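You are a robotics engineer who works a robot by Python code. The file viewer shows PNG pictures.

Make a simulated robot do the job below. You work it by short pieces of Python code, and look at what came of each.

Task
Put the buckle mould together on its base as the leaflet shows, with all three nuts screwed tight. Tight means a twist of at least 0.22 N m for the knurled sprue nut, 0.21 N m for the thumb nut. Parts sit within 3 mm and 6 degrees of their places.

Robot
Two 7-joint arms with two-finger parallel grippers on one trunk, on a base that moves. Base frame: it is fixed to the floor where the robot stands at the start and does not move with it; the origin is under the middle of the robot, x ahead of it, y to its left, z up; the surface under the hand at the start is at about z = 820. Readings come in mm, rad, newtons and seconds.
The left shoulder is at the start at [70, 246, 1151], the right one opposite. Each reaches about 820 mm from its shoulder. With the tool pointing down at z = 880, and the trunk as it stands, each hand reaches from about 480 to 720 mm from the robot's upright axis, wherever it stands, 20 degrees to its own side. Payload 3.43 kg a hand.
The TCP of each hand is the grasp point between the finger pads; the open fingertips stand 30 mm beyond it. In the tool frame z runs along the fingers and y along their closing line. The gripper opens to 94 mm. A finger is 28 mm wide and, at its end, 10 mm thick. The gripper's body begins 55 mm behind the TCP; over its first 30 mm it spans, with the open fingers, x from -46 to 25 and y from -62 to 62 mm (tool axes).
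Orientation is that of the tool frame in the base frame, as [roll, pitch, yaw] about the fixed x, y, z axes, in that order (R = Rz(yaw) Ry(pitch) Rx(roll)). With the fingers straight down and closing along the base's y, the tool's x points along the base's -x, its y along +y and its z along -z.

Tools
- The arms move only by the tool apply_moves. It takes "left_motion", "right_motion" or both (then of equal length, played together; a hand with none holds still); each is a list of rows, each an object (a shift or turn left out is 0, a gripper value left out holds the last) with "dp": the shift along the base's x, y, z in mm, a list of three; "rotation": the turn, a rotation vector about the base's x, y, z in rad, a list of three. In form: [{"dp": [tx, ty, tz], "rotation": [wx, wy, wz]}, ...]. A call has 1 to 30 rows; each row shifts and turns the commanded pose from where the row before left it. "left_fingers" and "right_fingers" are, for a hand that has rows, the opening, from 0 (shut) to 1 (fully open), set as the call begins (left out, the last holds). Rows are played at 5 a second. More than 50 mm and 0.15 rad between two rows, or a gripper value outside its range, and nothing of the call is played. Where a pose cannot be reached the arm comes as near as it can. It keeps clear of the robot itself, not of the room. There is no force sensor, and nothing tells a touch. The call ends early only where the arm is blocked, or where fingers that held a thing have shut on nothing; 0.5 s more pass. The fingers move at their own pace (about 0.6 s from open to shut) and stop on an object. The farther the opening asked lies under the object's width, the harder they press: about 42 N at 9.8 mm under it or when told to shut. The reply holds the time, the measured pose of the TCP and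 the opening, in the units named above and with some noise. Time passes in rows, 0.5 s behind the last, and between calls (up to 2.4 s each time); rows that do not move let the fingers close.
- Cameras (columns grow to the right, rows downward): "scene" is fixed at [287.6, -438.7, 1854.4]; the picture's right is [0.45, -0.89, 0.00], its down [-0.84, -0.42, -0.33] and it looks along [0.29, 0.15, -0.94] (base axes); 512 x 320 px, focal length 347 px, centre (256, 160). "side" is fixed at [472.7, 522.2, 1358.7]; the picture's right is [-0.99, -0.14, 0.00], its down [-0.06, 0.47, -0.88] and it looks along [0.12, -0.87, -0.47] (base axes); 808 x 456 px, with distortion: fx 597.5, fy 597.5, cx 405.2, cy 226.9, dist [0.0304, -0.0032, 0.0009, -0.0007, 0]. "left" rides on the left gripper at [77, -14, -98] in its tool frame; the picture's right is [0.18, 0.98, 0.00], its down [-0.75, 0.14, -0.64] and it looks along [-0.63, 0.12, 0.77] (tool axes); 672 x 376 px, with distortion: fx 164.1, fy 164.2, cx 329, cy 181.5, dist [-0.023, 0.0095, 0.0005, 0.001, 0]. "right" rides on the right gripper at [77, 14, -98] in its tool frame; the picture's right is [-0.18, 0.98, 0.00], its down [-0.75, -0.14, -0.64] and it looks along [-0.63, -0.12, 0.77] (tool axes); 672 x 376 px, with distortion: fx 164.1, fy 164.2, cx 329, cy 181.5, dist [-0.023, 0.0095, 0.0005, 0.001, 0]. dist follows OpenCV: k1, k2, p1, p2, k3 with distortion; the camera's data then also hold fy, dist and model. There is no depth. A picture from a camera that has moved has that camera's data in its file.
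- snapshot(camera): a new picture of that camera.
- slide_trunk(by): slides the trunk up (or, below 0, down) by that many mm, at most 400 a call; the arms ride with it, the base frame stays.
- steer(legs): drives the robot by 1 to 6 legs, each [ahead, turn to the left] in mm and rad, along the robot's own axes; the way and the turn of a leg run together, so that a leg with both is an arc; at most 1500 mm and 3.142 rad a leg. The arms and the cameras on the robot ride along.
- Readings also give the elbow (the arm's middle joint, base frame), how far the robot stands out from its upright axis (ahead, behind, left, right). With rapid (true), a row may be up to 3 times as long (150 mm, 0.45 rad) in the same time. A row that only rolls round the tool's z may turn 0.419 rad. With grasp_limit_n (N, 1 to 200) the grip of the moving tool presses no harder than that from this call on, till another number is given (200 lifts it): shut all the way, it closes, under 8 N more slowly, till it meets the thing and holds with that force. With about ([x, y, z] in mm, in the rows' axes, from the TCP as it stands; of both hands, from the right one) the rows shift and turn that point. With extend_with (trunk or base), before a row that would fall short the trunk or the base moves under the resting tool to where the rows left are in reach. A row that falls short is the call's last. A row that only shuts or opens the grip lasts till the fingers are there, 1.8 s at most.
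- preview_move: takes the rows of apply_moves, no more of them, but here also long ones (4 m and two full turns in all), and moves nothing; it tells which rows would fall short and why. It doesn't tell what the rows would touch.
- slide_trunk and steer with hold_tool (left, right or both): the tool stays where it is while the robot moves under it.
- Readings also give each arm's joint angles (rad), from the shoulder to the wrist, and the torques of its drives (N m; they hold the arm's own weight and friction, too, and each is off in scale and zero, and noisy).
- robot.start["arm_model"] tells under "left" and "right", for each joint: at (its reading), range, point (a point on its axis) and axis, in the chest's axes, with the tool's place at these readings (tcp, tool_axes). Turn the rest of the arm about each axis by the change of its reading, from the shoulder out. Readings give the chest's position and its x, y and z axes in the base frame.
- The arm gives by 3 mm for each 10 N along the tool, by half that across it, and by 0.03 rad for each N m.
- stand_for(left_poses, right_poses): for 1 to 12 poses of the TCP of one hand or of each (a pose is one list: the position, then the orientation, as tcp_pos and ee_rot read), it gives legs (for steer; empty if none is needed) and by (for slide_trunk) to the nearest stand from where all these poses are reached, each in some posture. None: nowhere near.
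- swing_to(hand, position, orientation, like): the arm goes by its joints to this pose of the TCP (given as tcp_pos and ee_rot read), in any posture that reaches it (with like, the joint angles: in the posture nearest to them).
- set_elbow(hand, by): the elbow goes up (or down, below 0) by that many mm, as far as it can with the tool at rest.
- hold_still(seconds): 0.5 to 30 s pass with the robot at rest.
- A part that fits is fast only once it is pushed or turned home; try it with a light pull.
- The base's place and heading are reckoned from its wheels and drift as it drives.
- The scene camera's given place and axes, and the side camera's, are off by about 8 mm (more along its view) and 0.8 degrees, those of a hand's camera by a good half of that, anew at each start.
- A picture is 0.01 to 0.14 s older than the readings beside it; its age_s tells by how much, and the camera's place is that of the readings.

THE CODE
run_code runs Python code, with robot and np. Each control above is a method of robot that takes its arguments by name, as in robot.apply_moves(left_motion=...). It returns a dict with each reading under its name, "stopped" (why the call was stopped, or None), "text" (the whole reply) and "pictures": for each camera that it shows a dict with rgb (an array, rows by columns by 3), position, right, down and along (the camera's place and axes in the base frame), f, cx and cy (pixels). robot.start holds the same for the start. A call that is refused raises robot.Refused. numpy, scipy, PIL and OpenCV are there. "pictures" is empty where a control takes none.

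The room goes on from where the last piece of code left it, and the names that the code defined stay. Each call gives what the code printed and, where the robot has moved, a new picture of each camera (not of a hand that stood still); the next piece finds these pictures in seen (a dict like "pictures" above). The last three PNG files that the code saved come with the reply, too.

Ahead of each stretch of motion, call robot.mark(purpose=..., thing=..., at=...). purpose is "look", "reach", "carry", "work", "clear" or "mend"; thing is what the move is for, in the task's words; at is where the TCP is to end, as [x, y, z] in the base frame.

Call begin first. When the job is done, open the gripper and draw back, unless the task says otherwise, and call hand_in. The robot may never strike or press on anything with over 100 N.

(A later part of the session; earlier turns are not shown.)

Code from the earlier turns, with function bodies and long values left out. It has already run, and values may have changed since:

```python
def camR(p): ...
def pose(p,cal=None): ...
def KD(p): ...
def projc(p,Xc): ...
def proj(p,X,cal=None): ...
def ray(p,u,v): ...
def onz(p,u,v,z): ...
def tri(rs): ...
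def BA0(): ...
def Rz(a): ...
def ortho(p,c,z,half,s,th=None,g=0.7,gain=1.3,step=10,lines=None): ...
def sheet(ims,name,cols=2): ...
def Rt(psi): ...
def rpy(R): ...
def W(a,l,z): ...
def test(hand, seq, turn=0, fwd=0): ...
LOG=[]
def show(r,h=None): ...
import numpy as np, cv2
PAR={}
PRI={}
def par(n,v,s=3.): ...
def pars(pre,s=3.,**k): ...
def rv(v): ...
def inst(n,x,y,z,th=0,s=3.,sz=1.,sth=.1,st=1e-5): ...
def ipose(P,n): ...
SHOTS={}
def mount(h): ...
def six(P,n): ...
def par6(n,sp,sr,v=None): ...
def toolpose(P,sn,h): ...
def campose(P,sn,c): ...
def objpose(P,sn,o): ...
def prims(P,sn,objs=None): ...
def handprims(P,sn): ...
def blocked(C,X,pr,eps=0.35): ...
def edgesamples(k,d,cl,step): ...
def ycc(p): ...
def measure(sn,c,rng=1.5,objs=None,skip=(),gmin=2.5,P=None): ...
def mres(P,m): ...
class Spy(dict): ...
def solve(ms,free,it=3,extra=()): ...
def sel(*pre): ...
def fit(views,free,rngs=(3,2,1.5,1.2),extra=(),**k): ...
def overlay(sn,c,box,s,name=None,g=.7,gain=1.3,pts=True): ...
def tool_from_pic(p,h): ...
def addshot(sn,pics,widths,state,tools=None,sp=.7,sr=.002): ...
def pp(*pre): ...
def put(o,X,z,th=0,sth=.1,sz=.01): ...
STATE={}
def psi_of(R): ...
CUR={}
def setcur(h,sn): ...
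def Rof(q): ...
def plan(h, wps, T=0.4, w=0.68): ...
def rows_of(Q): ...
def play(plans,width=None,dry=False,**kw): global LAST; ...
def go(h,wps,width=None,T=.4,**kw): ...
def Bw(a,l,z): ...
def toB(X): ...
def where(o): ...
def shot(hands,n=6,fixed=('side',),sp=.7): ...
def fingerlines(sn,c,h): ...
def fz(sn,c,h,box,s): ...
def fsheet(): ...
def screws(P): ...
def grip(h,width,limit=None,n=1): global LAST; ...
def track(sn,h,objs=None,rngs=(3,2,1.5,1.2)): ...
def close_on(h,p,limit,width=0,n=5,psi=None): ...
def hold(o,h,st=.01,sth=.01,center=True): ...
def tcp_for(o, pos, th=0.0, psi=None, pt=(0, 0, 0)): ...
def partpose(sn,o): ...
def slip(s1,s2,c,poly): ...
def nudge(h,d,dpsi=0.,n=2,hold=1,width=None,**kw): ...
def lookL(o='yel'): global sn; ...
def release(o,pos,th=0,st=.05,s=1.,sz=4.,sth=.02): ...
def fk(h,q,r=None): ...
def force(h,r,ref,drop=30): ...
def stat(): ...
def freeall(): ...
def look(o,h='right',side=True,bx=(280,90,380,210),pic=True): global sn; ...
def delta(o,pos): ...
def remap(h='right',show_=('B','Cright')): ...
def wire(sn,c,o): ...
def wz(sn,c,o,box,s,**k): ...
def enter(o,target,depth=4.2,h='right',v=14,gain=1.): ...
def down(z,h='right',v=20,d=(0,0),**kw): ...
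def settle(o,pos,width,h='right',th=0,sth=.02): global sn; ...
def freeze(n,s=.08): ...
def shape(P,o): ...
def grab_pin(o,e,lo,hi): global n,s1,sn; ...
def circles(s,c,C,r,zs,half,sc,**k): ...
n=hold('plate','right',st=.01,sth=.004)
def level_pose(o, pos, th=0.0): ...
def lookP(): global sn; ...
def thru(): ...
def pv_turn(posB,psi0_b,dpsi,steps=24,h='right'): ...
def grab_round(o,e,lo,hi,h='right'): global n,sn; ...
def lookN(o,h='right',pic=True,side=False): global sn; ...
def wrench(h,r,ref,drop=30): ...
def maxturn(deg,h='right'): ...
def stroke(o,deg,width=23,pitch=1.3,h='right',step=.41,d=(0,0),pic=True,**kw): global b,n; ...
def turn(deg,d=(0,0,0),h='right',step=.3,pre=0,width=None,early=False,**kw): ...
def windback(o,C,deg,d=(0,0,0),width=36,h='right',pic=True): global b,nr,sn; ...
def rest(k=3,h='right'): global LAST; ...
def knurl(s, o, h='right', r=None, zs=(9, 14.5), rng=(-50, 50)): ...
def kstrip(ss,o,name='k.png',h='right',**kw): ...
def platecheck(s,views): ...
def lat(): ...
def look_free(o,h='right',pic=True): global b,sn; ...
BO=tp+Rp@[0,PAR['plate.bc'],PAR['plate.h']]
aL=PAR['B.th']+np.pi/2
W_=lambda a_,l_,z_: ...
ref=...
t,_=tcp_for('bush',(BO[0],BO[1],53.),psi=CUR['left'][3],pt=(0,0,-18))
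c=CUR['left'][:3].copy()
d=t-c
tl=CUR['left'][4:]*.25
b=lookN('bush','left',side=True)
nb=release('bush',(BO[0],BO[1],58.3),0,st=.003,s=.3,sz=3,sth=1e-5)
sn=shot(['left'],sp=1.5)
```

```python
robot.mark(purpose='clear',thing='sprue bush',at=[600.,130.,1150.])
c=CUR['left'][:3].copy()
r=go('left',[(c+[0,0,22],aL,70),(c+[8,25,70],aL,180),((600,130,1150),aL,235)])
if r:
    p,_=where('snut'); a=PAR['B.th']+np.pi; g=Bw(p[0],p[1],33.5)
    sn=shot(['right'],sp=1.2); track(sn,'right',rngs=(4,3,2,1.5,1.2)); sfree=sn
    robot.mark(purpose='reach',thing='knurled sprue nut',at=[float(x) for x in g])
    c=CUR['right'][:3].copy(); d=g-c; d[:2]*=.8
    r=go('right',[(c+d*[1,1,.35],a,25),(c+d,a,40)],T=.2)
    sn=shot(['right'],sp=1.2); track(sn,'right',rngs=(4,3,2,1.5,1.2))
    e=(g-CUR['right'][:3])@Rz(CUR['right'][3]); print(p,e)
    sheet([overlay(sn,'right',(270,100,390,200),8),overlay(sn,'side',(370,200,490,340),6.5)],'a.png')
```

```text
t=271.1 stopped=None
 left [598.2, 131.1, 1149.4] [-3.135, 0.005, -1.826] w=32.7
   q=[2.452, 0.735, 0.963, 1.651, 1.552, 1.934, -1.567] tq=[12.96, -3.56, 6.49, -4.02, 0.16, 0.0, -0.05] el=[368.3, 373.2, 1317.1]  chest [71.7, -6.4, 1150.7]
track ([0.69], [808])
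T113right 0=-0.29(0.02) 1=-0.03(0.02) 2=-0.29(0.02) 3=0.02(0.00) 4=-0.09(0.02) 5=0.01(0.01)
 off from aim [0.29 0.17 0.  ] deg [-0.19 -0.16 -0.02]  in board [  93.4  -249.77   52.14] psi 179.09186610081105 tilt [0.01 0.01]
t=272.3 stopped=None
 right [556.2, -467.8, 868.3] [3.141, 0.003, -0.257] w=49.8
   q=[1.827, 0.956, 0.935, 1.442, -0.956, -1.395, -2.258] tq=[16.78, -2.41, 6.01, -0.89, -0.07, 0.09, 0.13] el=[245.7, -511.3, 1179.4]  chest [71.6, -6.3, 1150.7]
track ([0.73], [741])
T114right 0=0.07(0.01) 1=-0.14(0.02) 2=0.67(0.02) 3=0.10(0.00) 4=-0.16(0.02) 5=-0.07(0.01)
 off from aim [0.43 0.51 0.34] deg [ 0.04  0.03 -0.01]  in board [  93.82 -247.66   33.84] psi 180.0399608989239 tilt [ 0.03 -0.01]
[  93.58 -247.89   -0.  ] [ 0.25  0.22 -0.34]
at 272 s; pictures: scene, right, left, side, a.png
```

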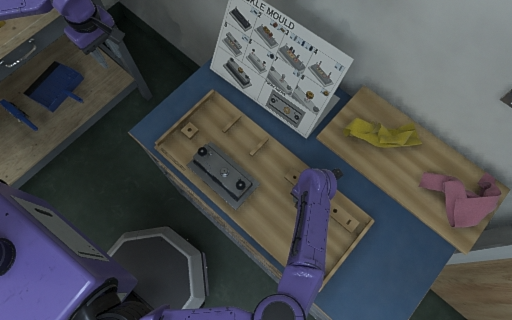

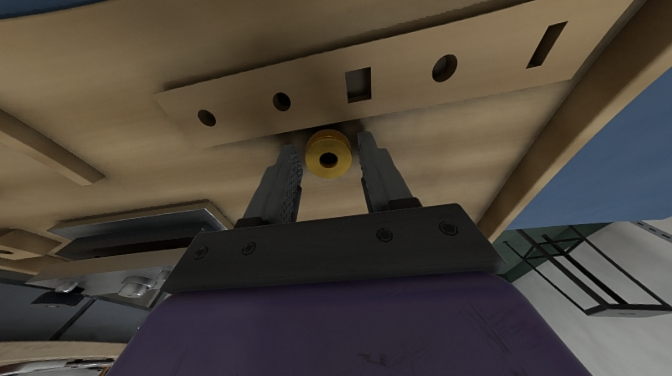

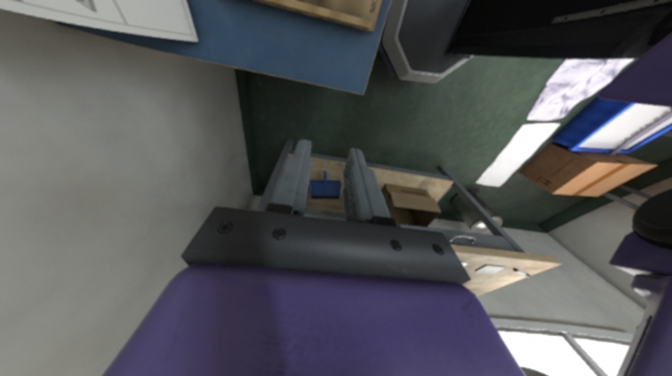

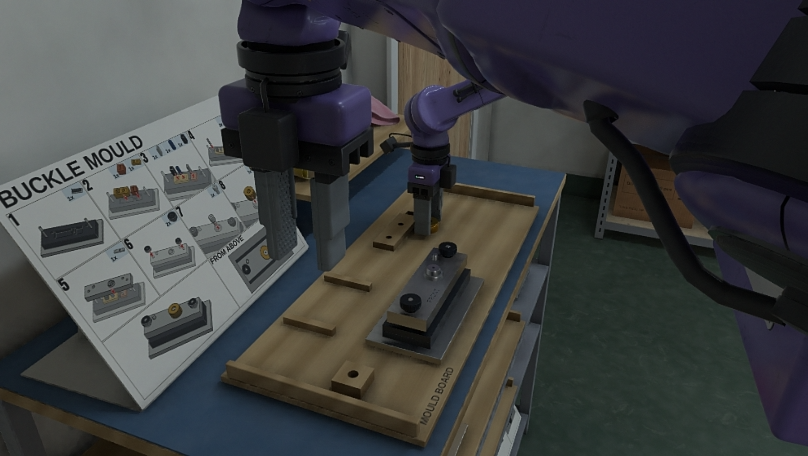

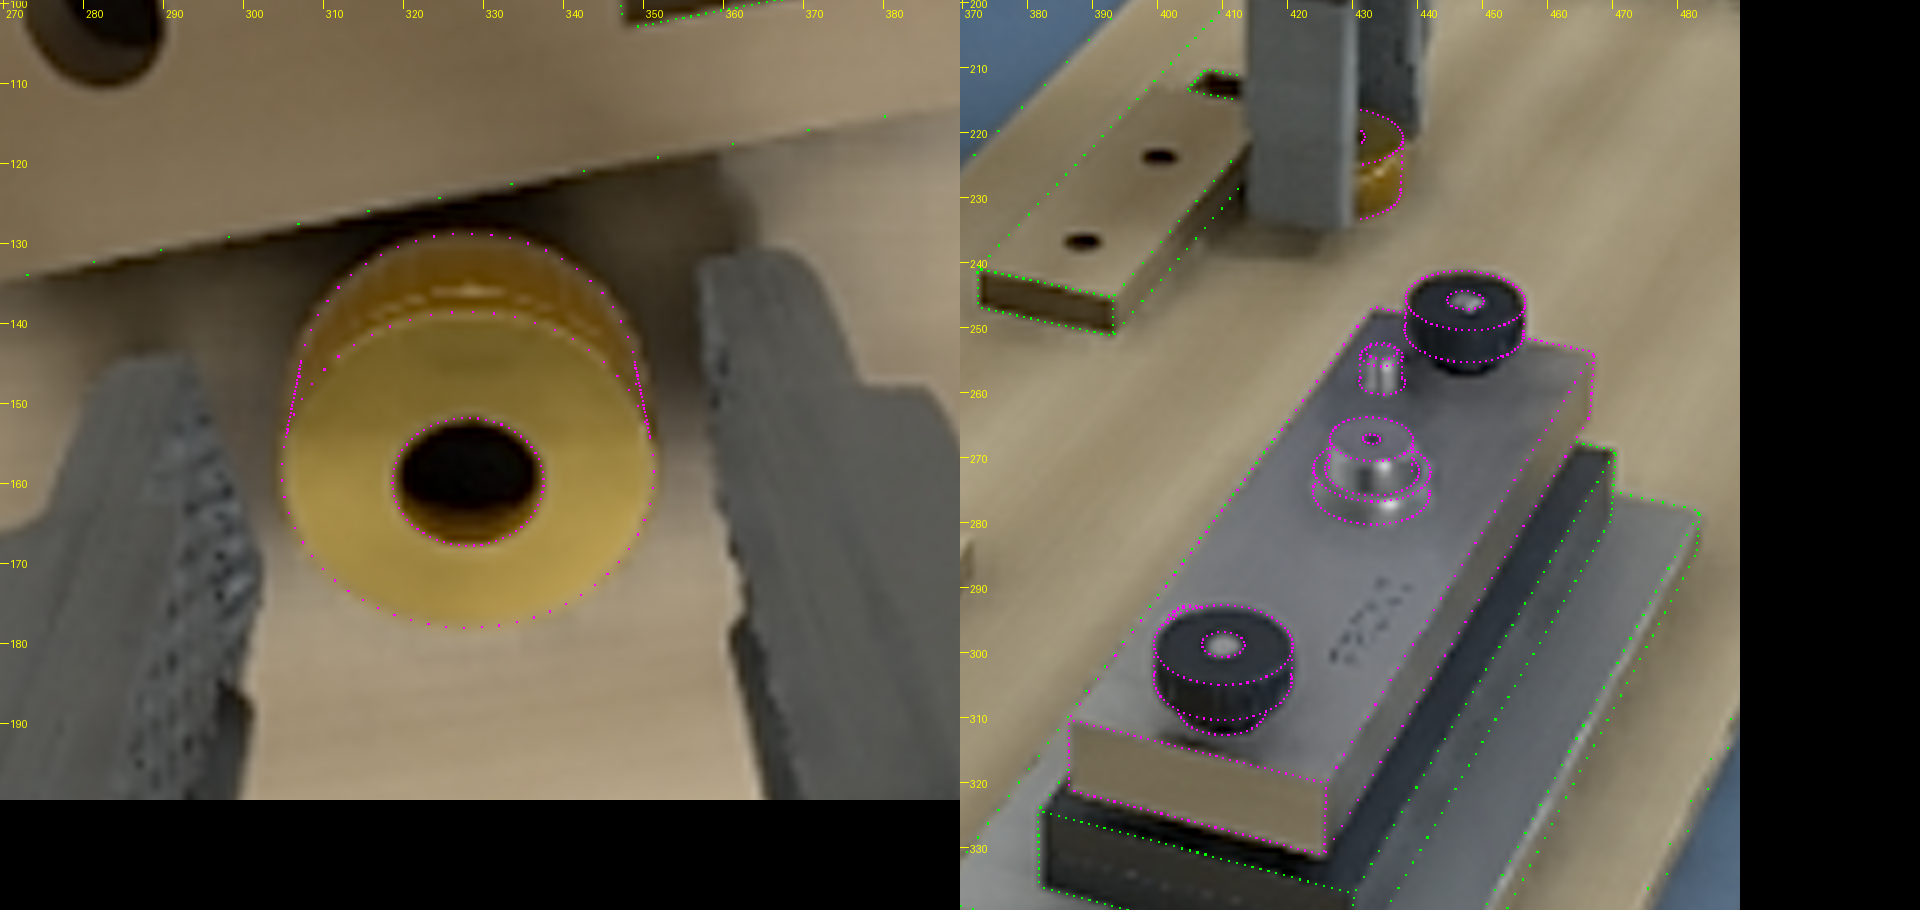

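```python
grab_round('snut',e*.6,33,39); SHOTS[sn]['state']['snut']=STATE['snut']
for k,s in (('rx',.002),('ry',.003)): PRI[n+'.'+k]=(0,s)
print(fit([(sn,'right',['snut'])],sel(n),rngs=(2,1.5,1.2))); pp(n)
a1=PAR['B.th']+np.radians(252); a0=CUR['right'][3]
t,_=tcp_for('snut',(BO[0],BO[1],69.),psi=a1)
robot.mark(purpose='carry',thing='knurled sprue nut',at=[float(x) for x in t-[0,0,7]])
c=CUR['right'][:3].copy()
wps=[(c+[0,0,16],a0,55),(c+[-2,8,45],a0+.15,120),(Bw(55,-150,126),a0+.55,200),(Bw(4,-26,128),a1-.22,180),(t+[0,0,16],a1-.08,90),(t,a1,32)]
r=go('right',wps)
if r:
    ref=LOG[-1]; b=lookN('snut',side=True); print(b-BO); print([l for l in r['text'].split('\n') if 'allow' in l])
```

```text
t=273.2 stopped=None
 right [555.9, -468.0, 868.0] [3.139, 0.003, -0.257] w=36.4
   q=[1.827, 0.956, 0.934, 1.442, -0.958, -1.395, -2.258] tq=[16.81, -3.56, 6.24, -1.2, 0.09, 0.07, 0.1] el=[245.7, -511.3, 1179.4]  chest [71.6, -6.3, 1150.7]
track ([0.71], [597])
T115right 0=0.11(0.02) 1=-0.11(0.03) 2=0.45(0.02) 3=0.09(0.00) 4=-0.19(0.02) 5=-0.06(0.01)
 off from aim [-0.07 -0.1  -0.35] deg [-0.01 -0.02  0.  ]  in board [  93.67 -247.87   33.35] psi 180.02668636557257 tilt [ 0.01 -0.  ]
held [  0.1    0.02 -33.35] 179.97331364289252
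([0.75], [126])
snut_h115 x=0.10(0.50) y=0.00(0.30) z=-33.35(0.20) rx=0.00(0.29) ry=0.00(0.69)
  snut in board [  93.58 -247.89   -0.  ] yaw 0.00 axis leans (deg, a l) [-0.  0.]
([0.57], [127])
snut_h115 x=0.09(0.09) y=-0.10(0.05) z=-33.29(0.13) rx=-0.02(0.11) ry=-0.06(0.14)
t=276.7 stopped=None
 right [523.1, -214.4, 937.6] [-3.138, 0.007, 1.0] w=36.4
   q=[1.866, 0.677, 1.166, 1.84, -0.939, -1.562, -2.754] tq=[16.28, -0.62, 6.66, -1.05, 0.01, 0.05, 0.09] el=[306.1, -455.8, 1207.6]  chest [71.5, -5.7, 1149.7]
([0.87, 0.59], [543, 65])
snut_h115 x=0.02(0.07) y=-0.23(0.04) z=-33.25(0.09) rx=0.03(0.11) ry=0.30(0.13)
T116right 0=-0.12(0.04) 1=-0.49(0.03) 2=0.34(0.05) 3=-0.01(0.02) 4=0.20(0.03) 5=0.05(0.02)
  snut in board [ -1.53 -11.27  69.91] yaw -107.86 axis leans (deg, a l) [0.26 0.  ]
 tcp [ -1.09 -11.15 103.16] psi_b 252.1 tilt [-0.18  0.44] off aim [-0.95  1.13  0.87] [ 0.14 -0.18  0.44]
[-1.27  1.07 11.65]
["right joints allow a turn about the tool's z of: [6.283, -0.349]"]
at 277 s; pictures: scene, right, side, a.png
```

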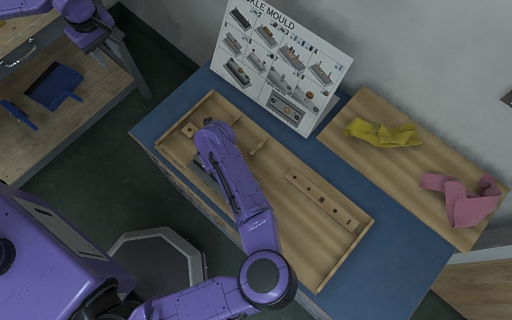

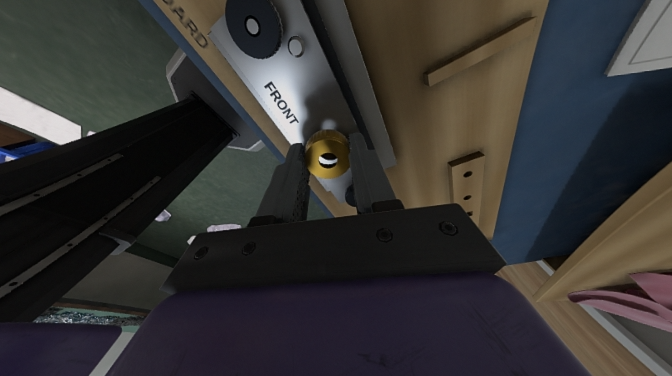

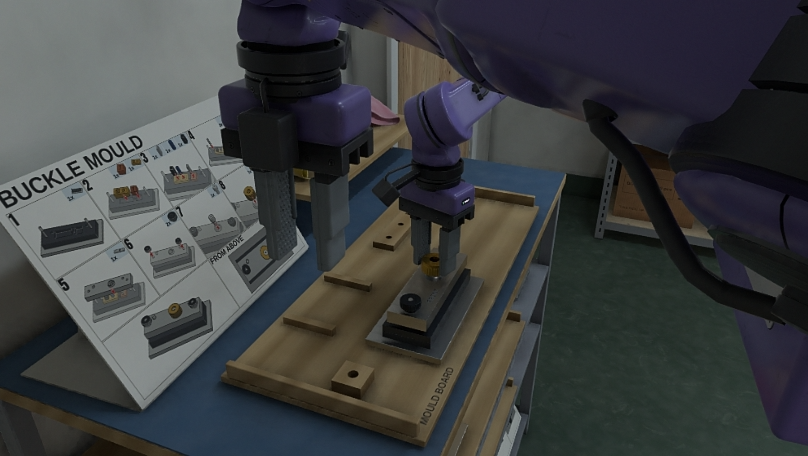

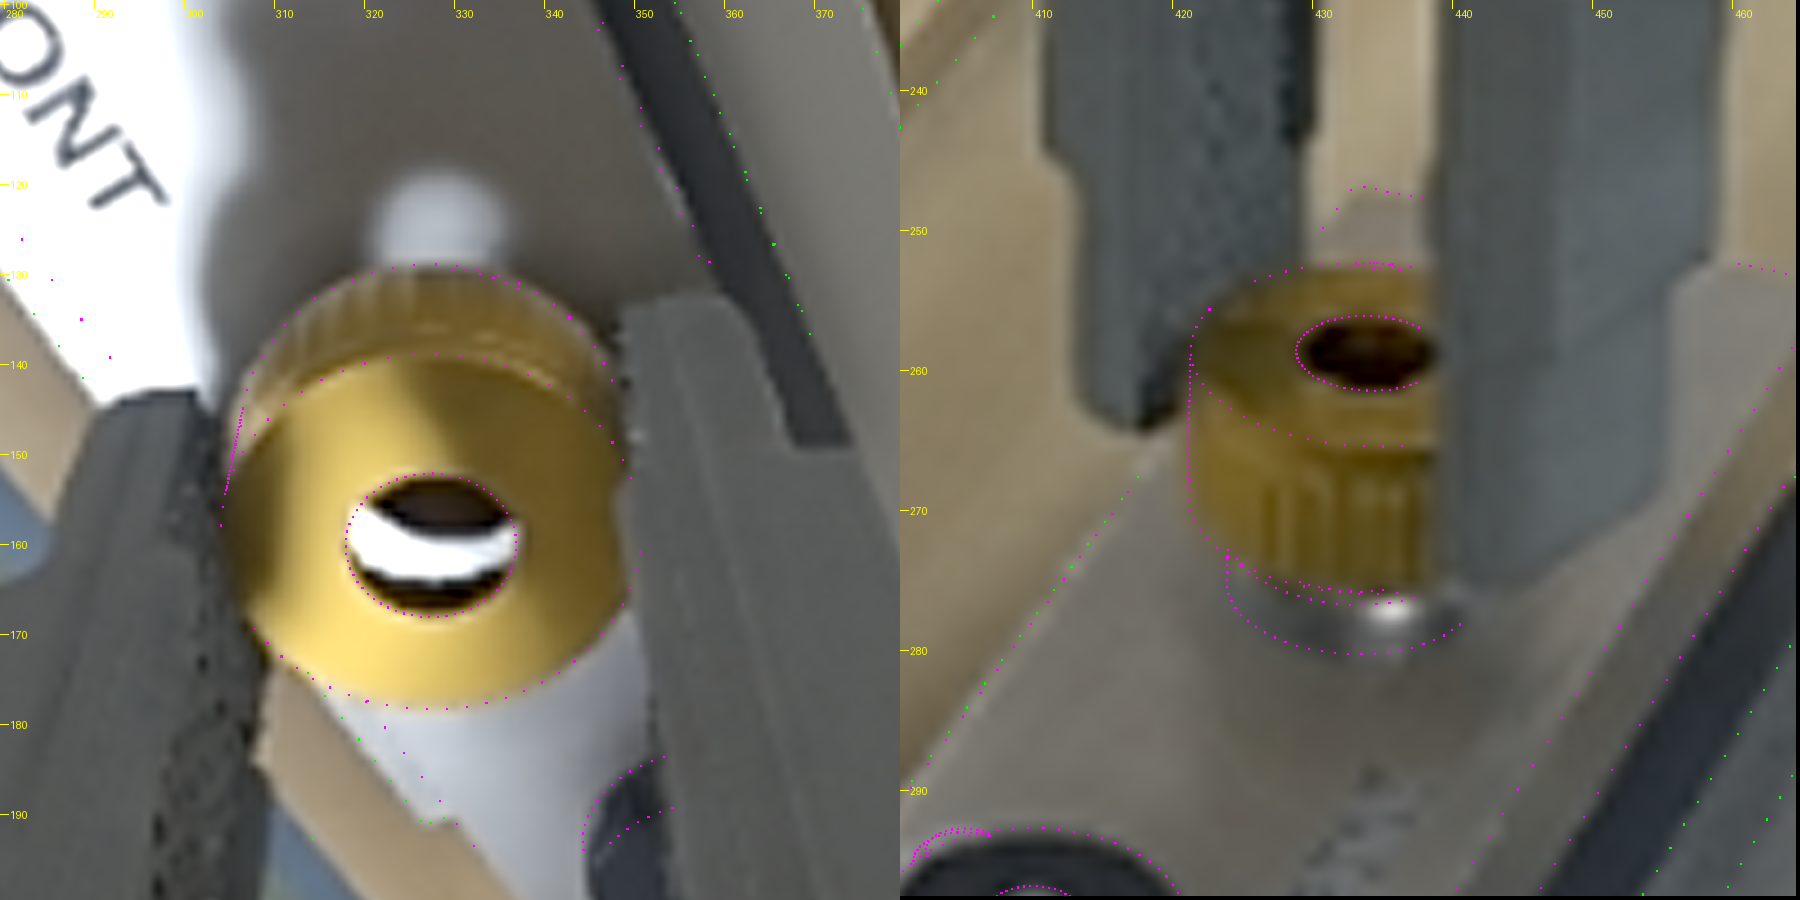

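```python
PAR[n+'.y']=-.15; PAR[n+'.ry']=.001; freeze(n,.1)
d=delta('snut',(BO[0],BO[1],65.3)); d[:2]*=.8; c=CUR['right'][:3].copy(); print(d)
r=go('right',[(c+d*[1,1,.5],None,10),(c+d,None,12)],T=.2)
print('force',force('right',LOG[-1],ref)); b=lookN('snut',side=True); print(b-BO)
```

```text
[ 0.71 -1.06 -4.61]
t=277.9 stopped=None
 right [523.8, -216.3, 931.4] [-3.137, 0.007, 1.0] w=36.4
   q=[1.855, 0.674, 1.161, 1.833, -0.951, -1.553, -2.759] tq=[16.62, -0.77, 6.9, -0.94, -0.06, 0.08, 0.11] el=[310.2, -456.3, 1208.4]  chest [71.4, -5.7, 1149.7]
force [-0.23 -0.21 -0.45]
([0.74, 0.54], [547, 66])
snut_h115 x=0.01(0.05) y=-0.19(0.03) z=-33.14(0.07) th=-0.00(0.06) rx=0.04(0.06) ry=0.08(0.05)
T117right 0=-0.69(0.03) 1=0.19(0.03) 2=1.26(0.04) 3=0.02(0.02) 4=0.20(0.02) 5=0.03(0.02)
  snut in board [  0.18 -11.9   65.28] yaw -107.93 axis leans (deg, a l) [0.38 0.2 ]
 tcp [  0.62 -11.79  98.42] psi_b 252.1 tilt [-0.14  0.49] off aim [ 0.76  0.2  -0.13] [-0.07  0.03  0.05]
[0.45 0.44 7.02]
at 278 s; pictures: scene, right, side, a.png
```

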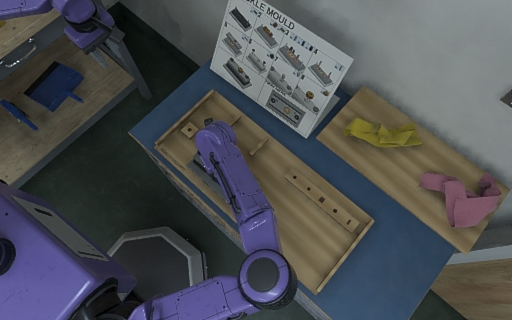

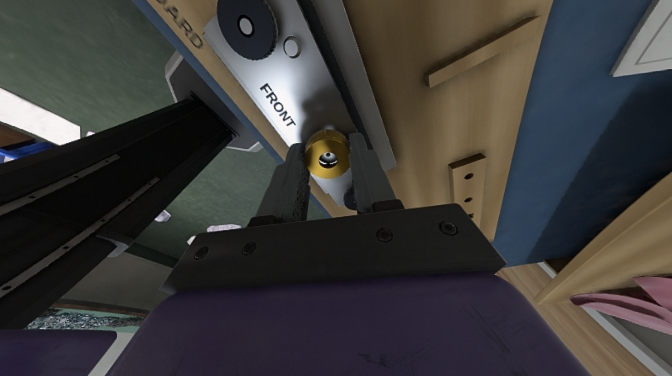

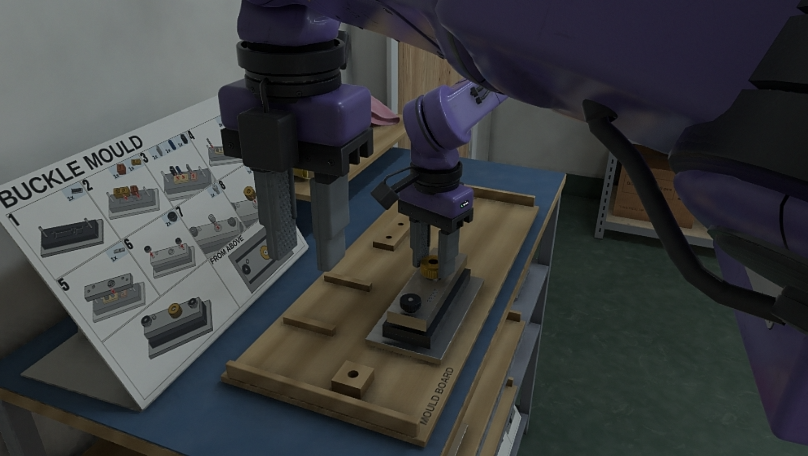

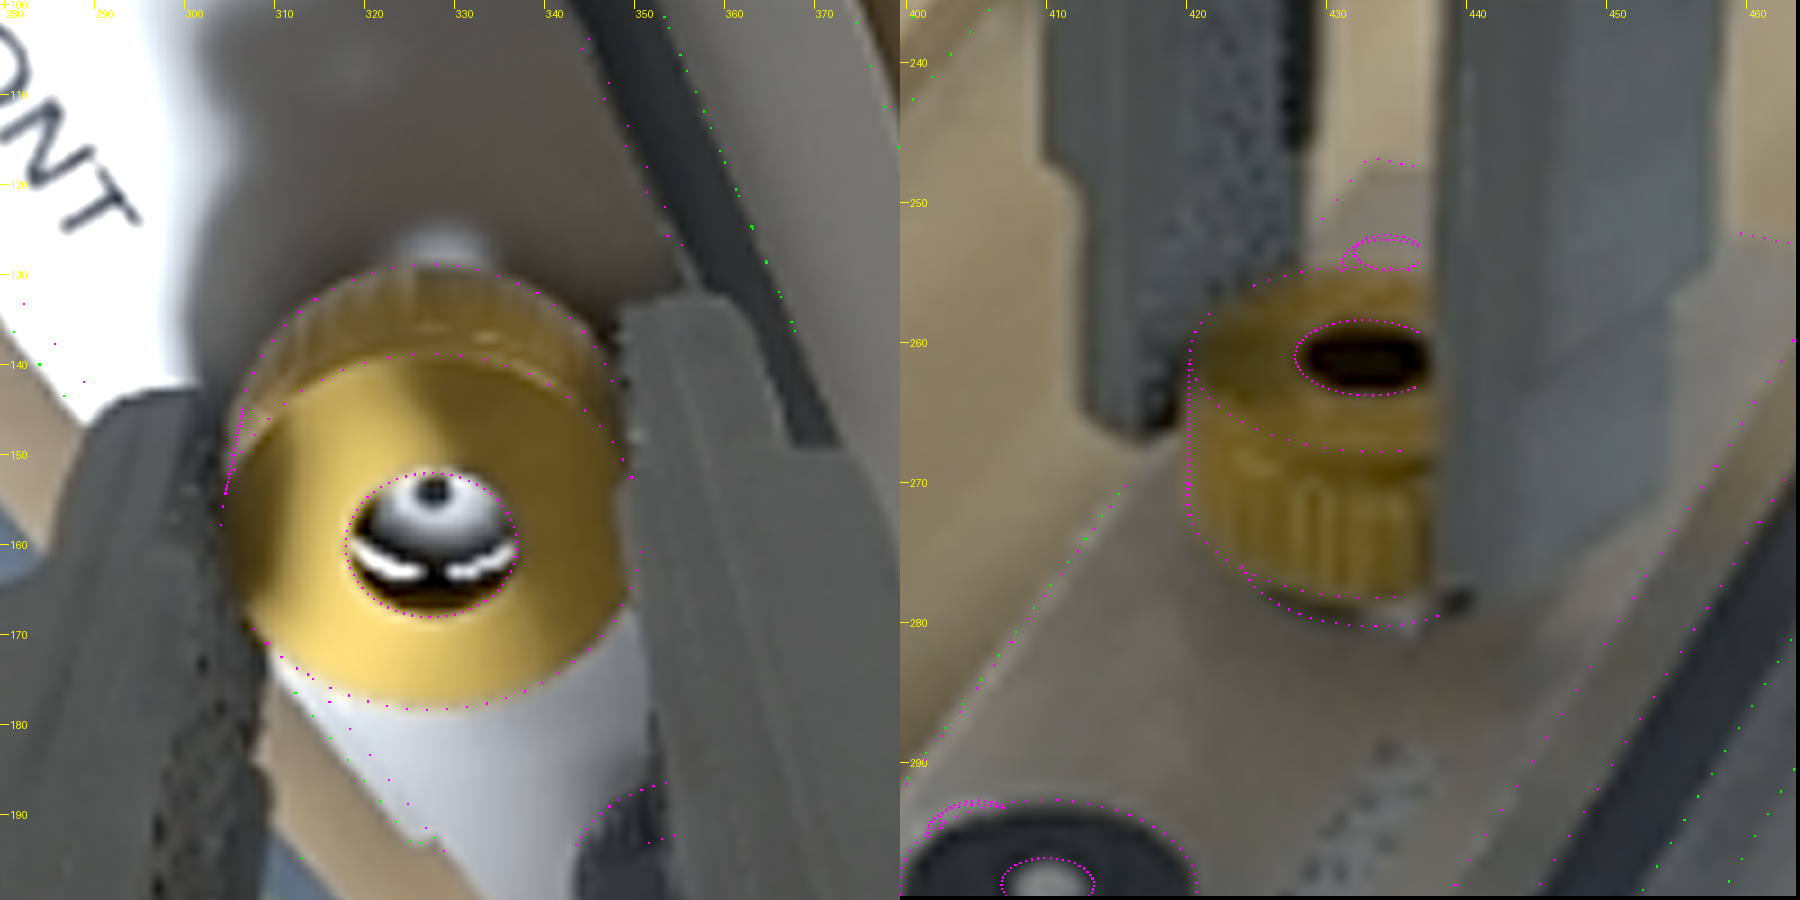

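```python
f=down(94.6,v=10,d=(-.25,-.3)); b=lookN('snut',side=True); print(b-BO)
print(robot.preview_move(right_motion=[{'rotation':[0,0,float(np.radians(-15))]}]*28)['text'])
```

```text
t=278.5 stopped=None
 right [523.5, -216.8, 928.8] [-3.14, 0.007, 1.003] w=35.8
   q=[1.852, 0.675, 1.159, 1.834, -0.956, -1.548, -2.761] tq=[14.12, -1.57, 5.59, -0.89, 0.06, 0.19, 0.07] el=[307.3, -459.3, 1207.3]  chest [71.3, -5.5, 1149.8]
force [-0.21 -0.97  4.7 ]
([0.77, 0.74], [536, 63])
snut_h115 x=0.14(0.05) y=-0.16(0.03) z=-33.15(0.07) th=-0.00(0.06) rx=0.03(0.06) ry=0.10(0.05)
T118right 0=0.18(0.03) 1=0.46(0.03) 2=-0.30(0.04) 3=0.05(0.02) 4=0.22(0.02) 5=0.01(0.02)
  snut in board [ -0.19 -12.43  63.31] yaw -107.87 axis leans (deg, a l) [0.34 0.19]
 tcp [  0.24 -12.19  96.46] psi_b 252.1 tilt [-0.16  0.46] off aim [-0.14 -0.1   1.86] [ 0.06 -0.02 -0.04]
[ 0.07 -0.09  5.05]
right hand would fall short: row 27, 28 (row 27: the arm would meet the robot's body; short by 0.0 mm and 0.052 rad; another posture of the arm reaches the last pose; with extend_with the robot looks for a place from which the rows are in reach)
at 279 s; pictures: scene, side, a.png
```

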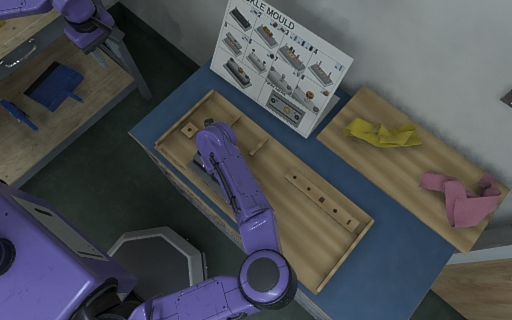

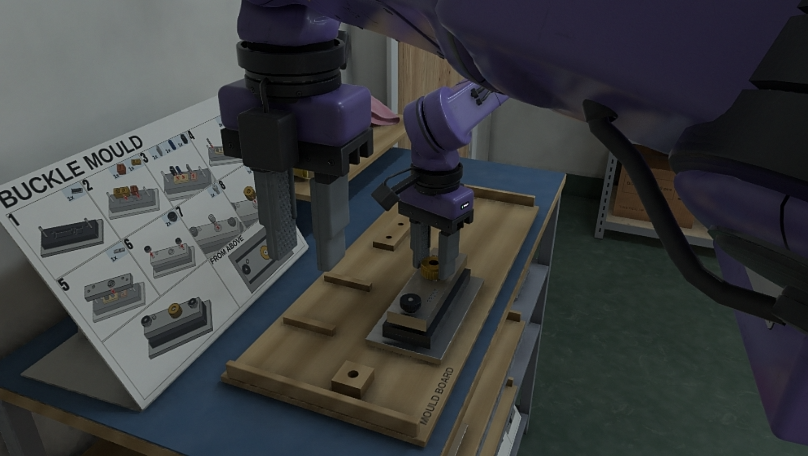

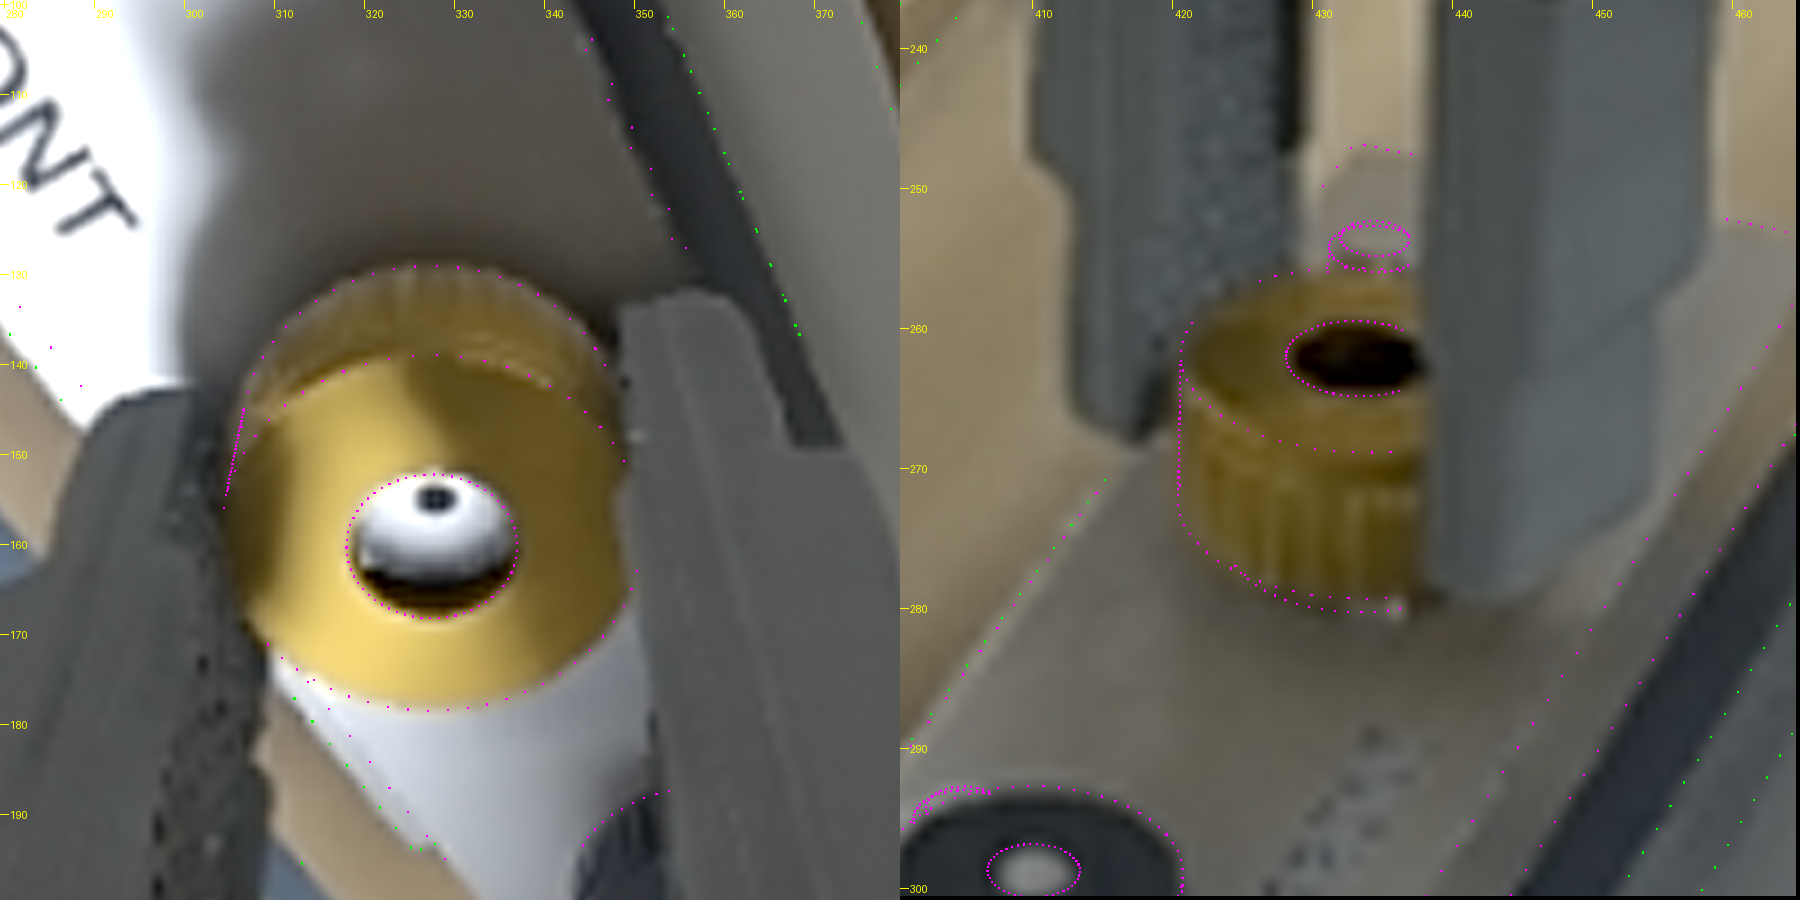

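```python
robot.mark(purpose='work',thing='knurled sprue nut',at=[float(x) for x in Bw(BO[0],BO[1],92.5)])
r=turn(-365,(-.2,-.1,-1.0),step=.41)
if r: b=lookN('snut',side=True); print(b-BO); print([l for l in r['text'].split('\n') if 'allow' in l])
```

```text
t=282.4 stopped=None
 right [523.3, -215.7, 927.5] [3.141, 0.003, 0.907] w=36.0
   q=[2.525, -0.227, 0.171, 1.834, 0.333, -0.775, 2.438] tq=[14.32, 6.27, -1.1, -3.75, -0.45, 0.24, 0.17] el=[294.3, -219.9, 1361.5]  chest [70.0, -4.9, 1150.4]
  j7 2.438 torque 0.17
([0.76, 0.46], [561, 59])
snut_h115 x=0.29(0.05) y=-0.10(0.03) z=-33.13(0.07) th=-0.00(0.06) rx=0.03(0.06) ry=0.10(0.05)
T119right 0=0.65(0.03) 1=0.23(0.03) 2=0.37(0.04) 3=0.08(0.02) 4=0.25(0.02) 5=0.14(0.01)
  snut in board [ -0.03 -12.61  61.48] yaw -113.05 axis leans (deg, a l) [ 0.14 -0.04]
 tcp [  0.3  -12.36  94.61] psi_b -113.1 tilt [0.02 0.21] off aim [ 0.26 -0.07 -0.84] [-0.18  0.02  0.21]
[ 0.23 -0.27  3.22]
["right joints allow a turn about the tool's z of: [0.175, -6.283]"]
at 282 s; pictures: scene, right, side, a.png
```

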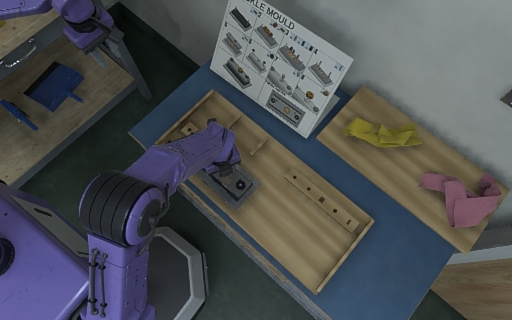

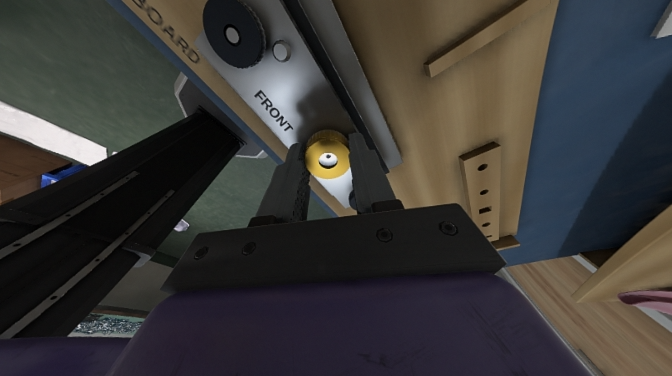

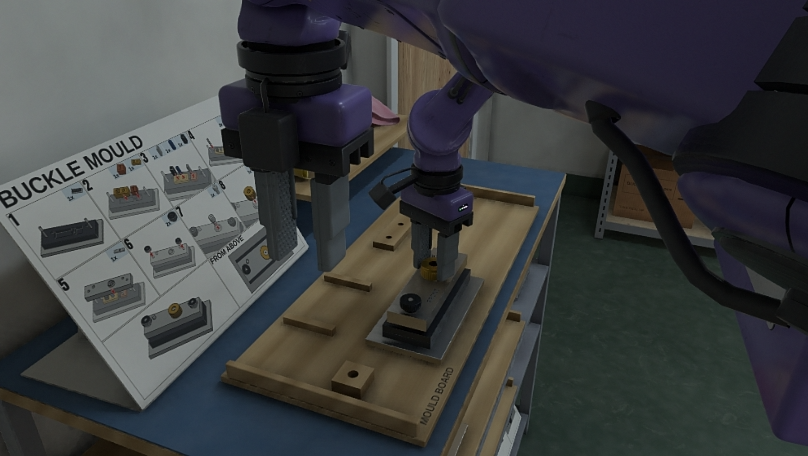

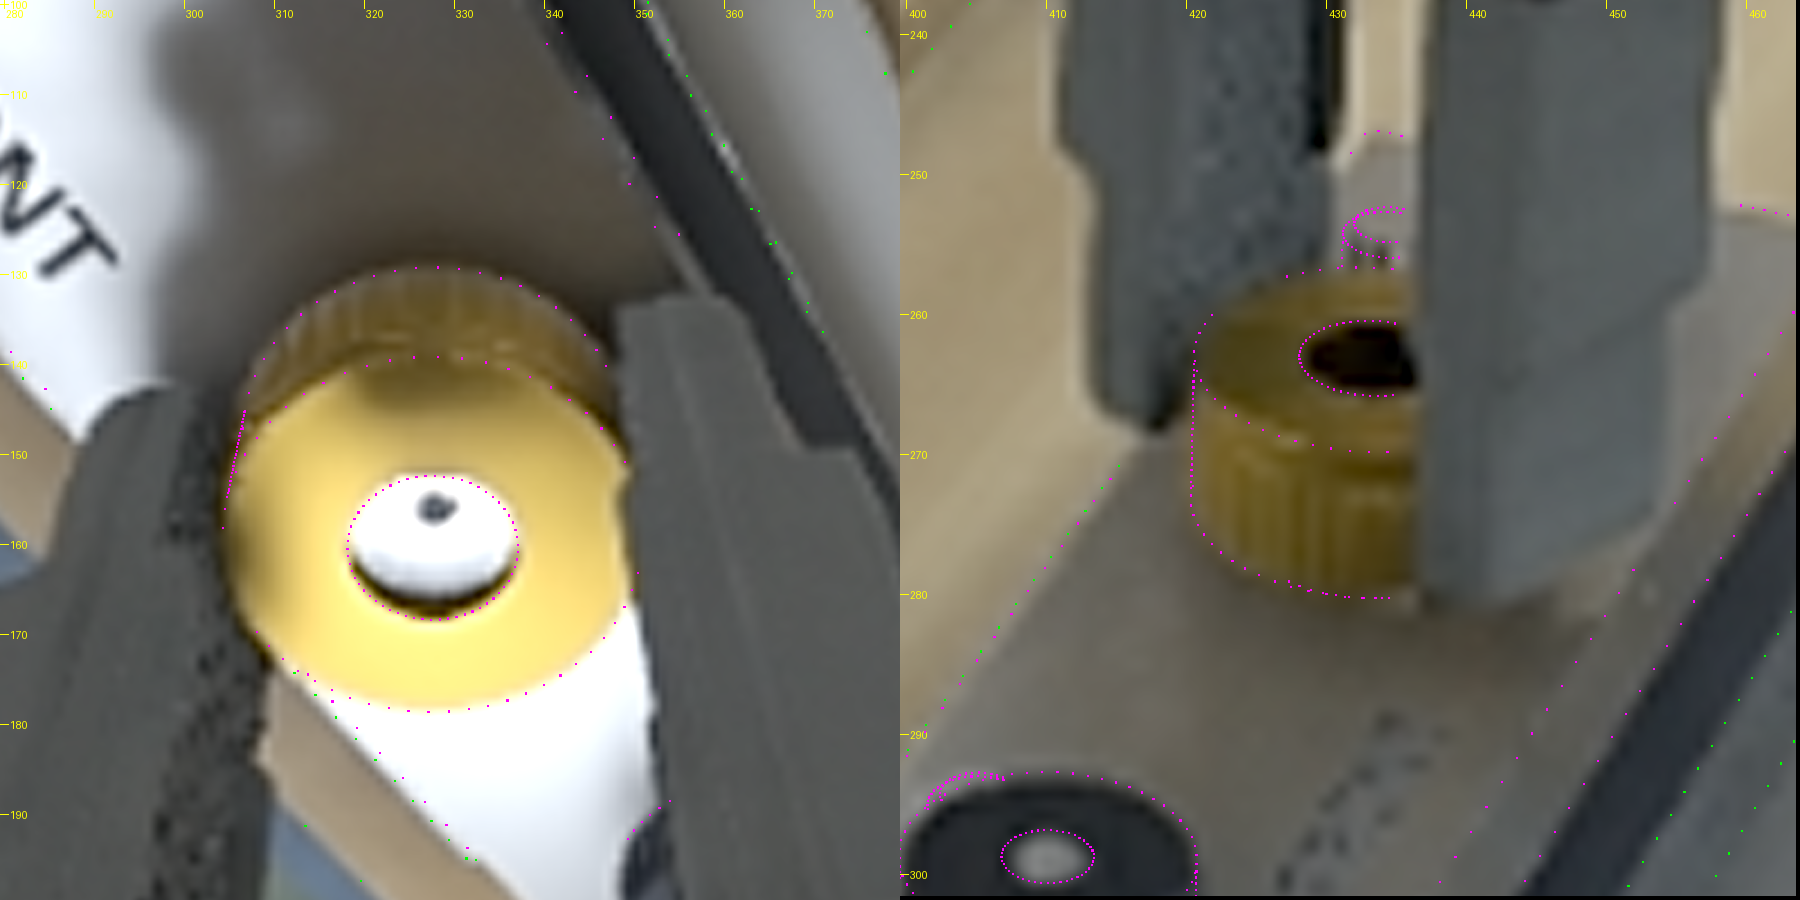

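```python
e=windback('snut',BO,365,(0,0,.3),width=45,pic=False); print(b,lat())
if e is not None and np.hypot(*e[:2])<1.3:
    r=stroke('snut',-365,width=31,pitch=1.5,d=lat()*.7); print(b-BO)
```

```text
t=286.8 stopped=None
 right [523.9, -217.9, 926.3] [-3.14, 0.009, 1.006] w=45.2
   q=[1.815, 0.688, 1.196, 1.834, -0.976, -1.576, -2.751] tq=[16.14, 0.53, 6.74, -0.78, -0.03, 0.06, 0.07] el=[307.2, -456.2, 1197.7]  chest [71.9, -5.1, 1150.1]
  j7 -2.751 torque 0.07
track ([0.8], [419])
T120right 0=-0.60(0.03) 1=-0.18(0.03) 2=0.40(0.05) 3=0.19(0.02) 4=0.15(0.02) 5=-0.10(0.02)
 off from aim [-0.08 -0.77 -2.15] deg [ 0.31 -0.31  0.41]  in board [  0.42 -13.13  92.77] psi 252.25373466251025 tilt [-0.31  0.41]
([0.71, 0.61], [145, 79])
  snut in board [ -0.18 -12.66  61.41] yaw 0.00 axis leans (deg, a l) [-0.02  0.01]
 nut in hand frame [ -0.52  -0.62 -31.35]  tips z 63.47
[ -0.18 -12.66  61.41] [-0.6   0.47]
held [ -0.52  -0.62 -31.35] 107.74499475736462
t=291.1 stopped=None
 right [524.0, -218.3, 923.7] [-3.141, 0.007, 0.908] w=36.4
   q=[2.519, -0.232, 0.169, 1.833, 0.333, -0.77, 2.436] tq=[16.04, 5.03, -0.28, -3.95, 0.17, 0.19, 0.19] el=[298.0, -218.8, 1361.2]  chest [71.7, -5.2, 1150.6]
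  j7 2.436 torque 0.19
([0.81, 0.72], [537, 62])
snut_h120 x=0.01(0.06) y=-0.10(0.04) z=-31.30(0.08) rx=0.09(0.11) ry=0.14(0.10)
T121right 0=0.17(0.03) 1=-0.27(0.02) 2=0.03(0.04) 3=0.11(0.02) 4=0.19(0.02) 5=0.28(0.01)
  snut in board [ -0.14 -12.76  59.84] yaw -112.80 axis leans (deg, a l) [0.24 0.07]
 tcp [  0.16 -12.7   91.13] psi_b -112.8 tilt [-0.06  0.41] off aim [ 0.17  0.1  -0.12] [-0.06 -0.06  0.41]
[ 0.13 -0.42  1.58]
at 291 s; pictures: scene, right, side, a.png
```

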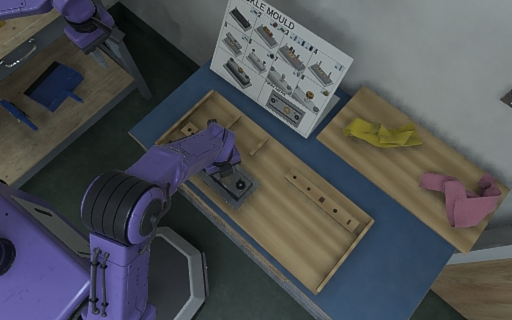

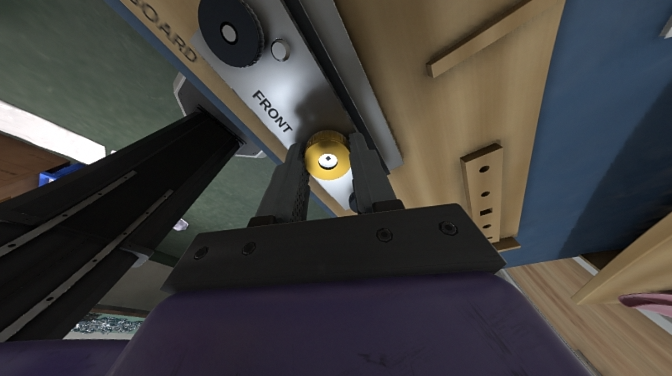

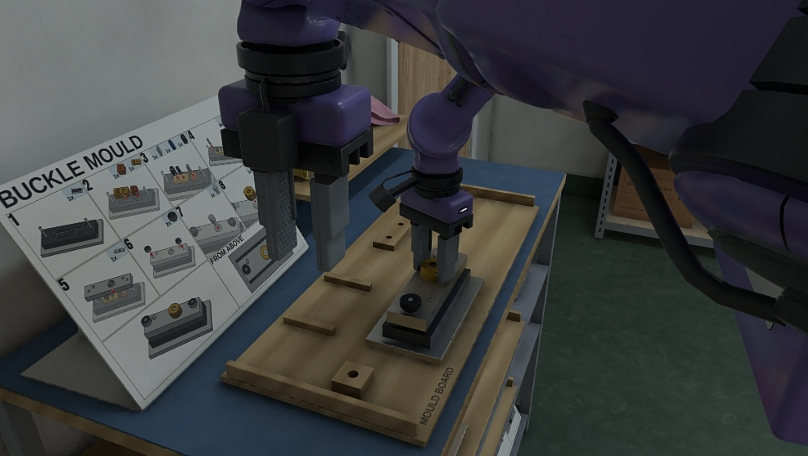

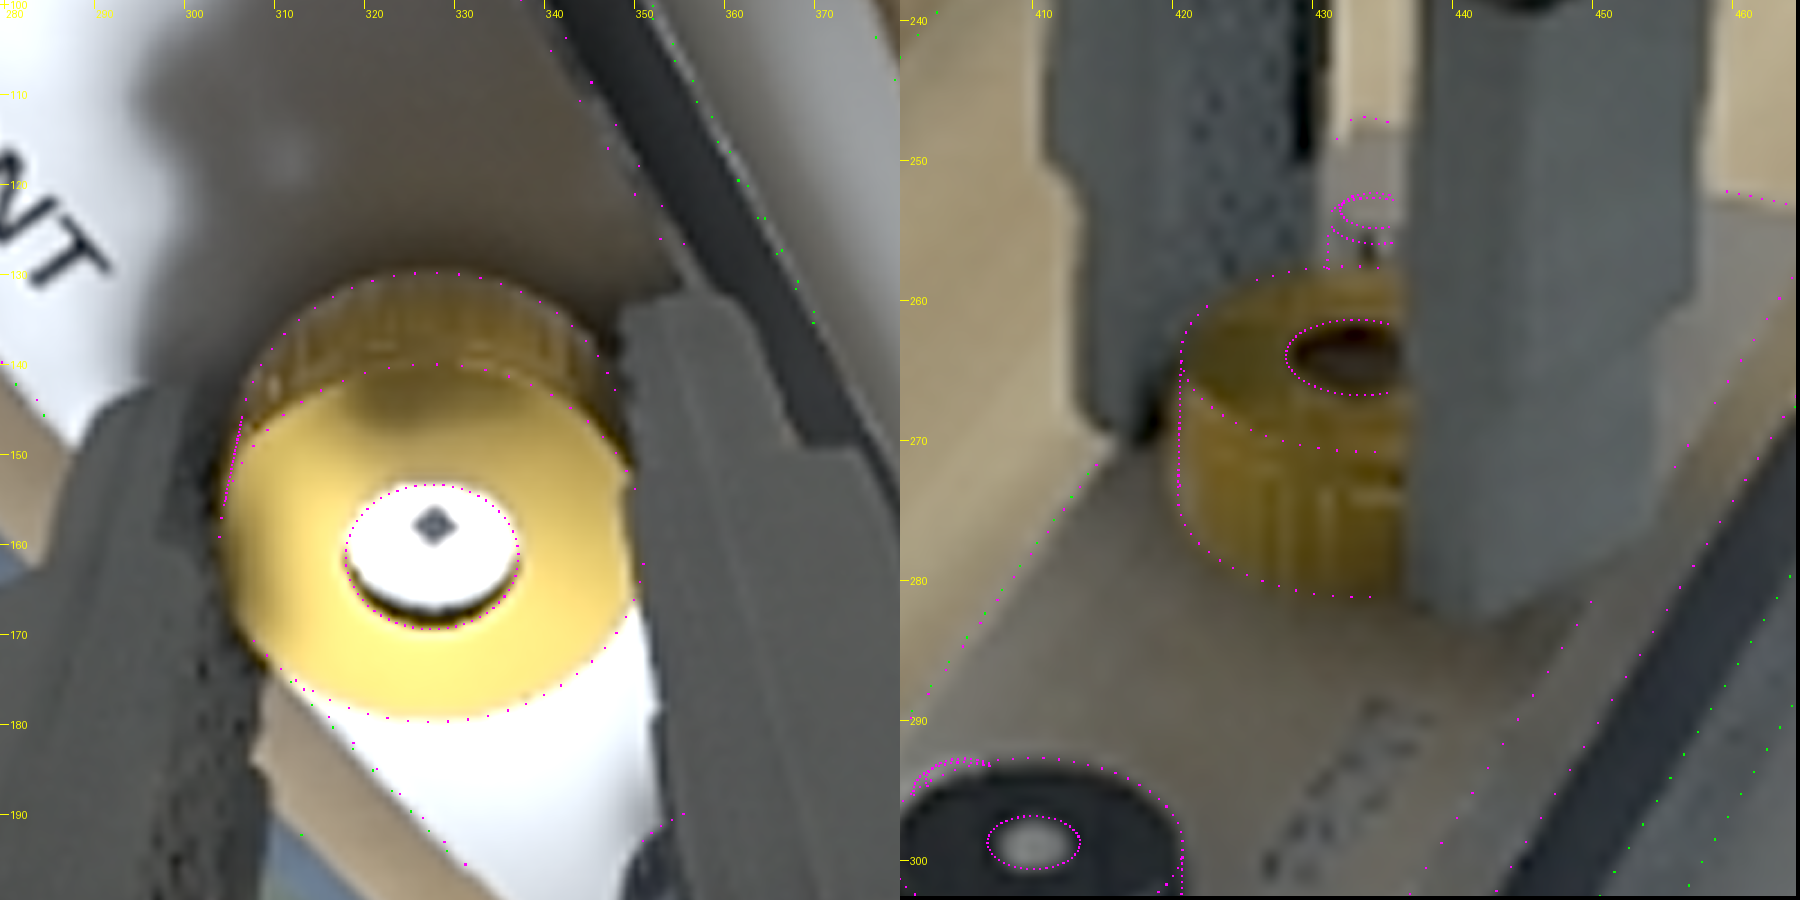

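```python
ims=[]
for s_,half,sc in [('114',14,16),('50',16,14),('65',28,8),('103',14,16)]:
    ims+=circles(s_,'right',(93.58,-247.89),7.0,[17.5-3,17.5-4,17.5-5,17.5-6],half,sc,g=.5,gain=1.8)
sheet(ims,'b.png',4)
```

```text
at 291 s; pictures: b.png
```

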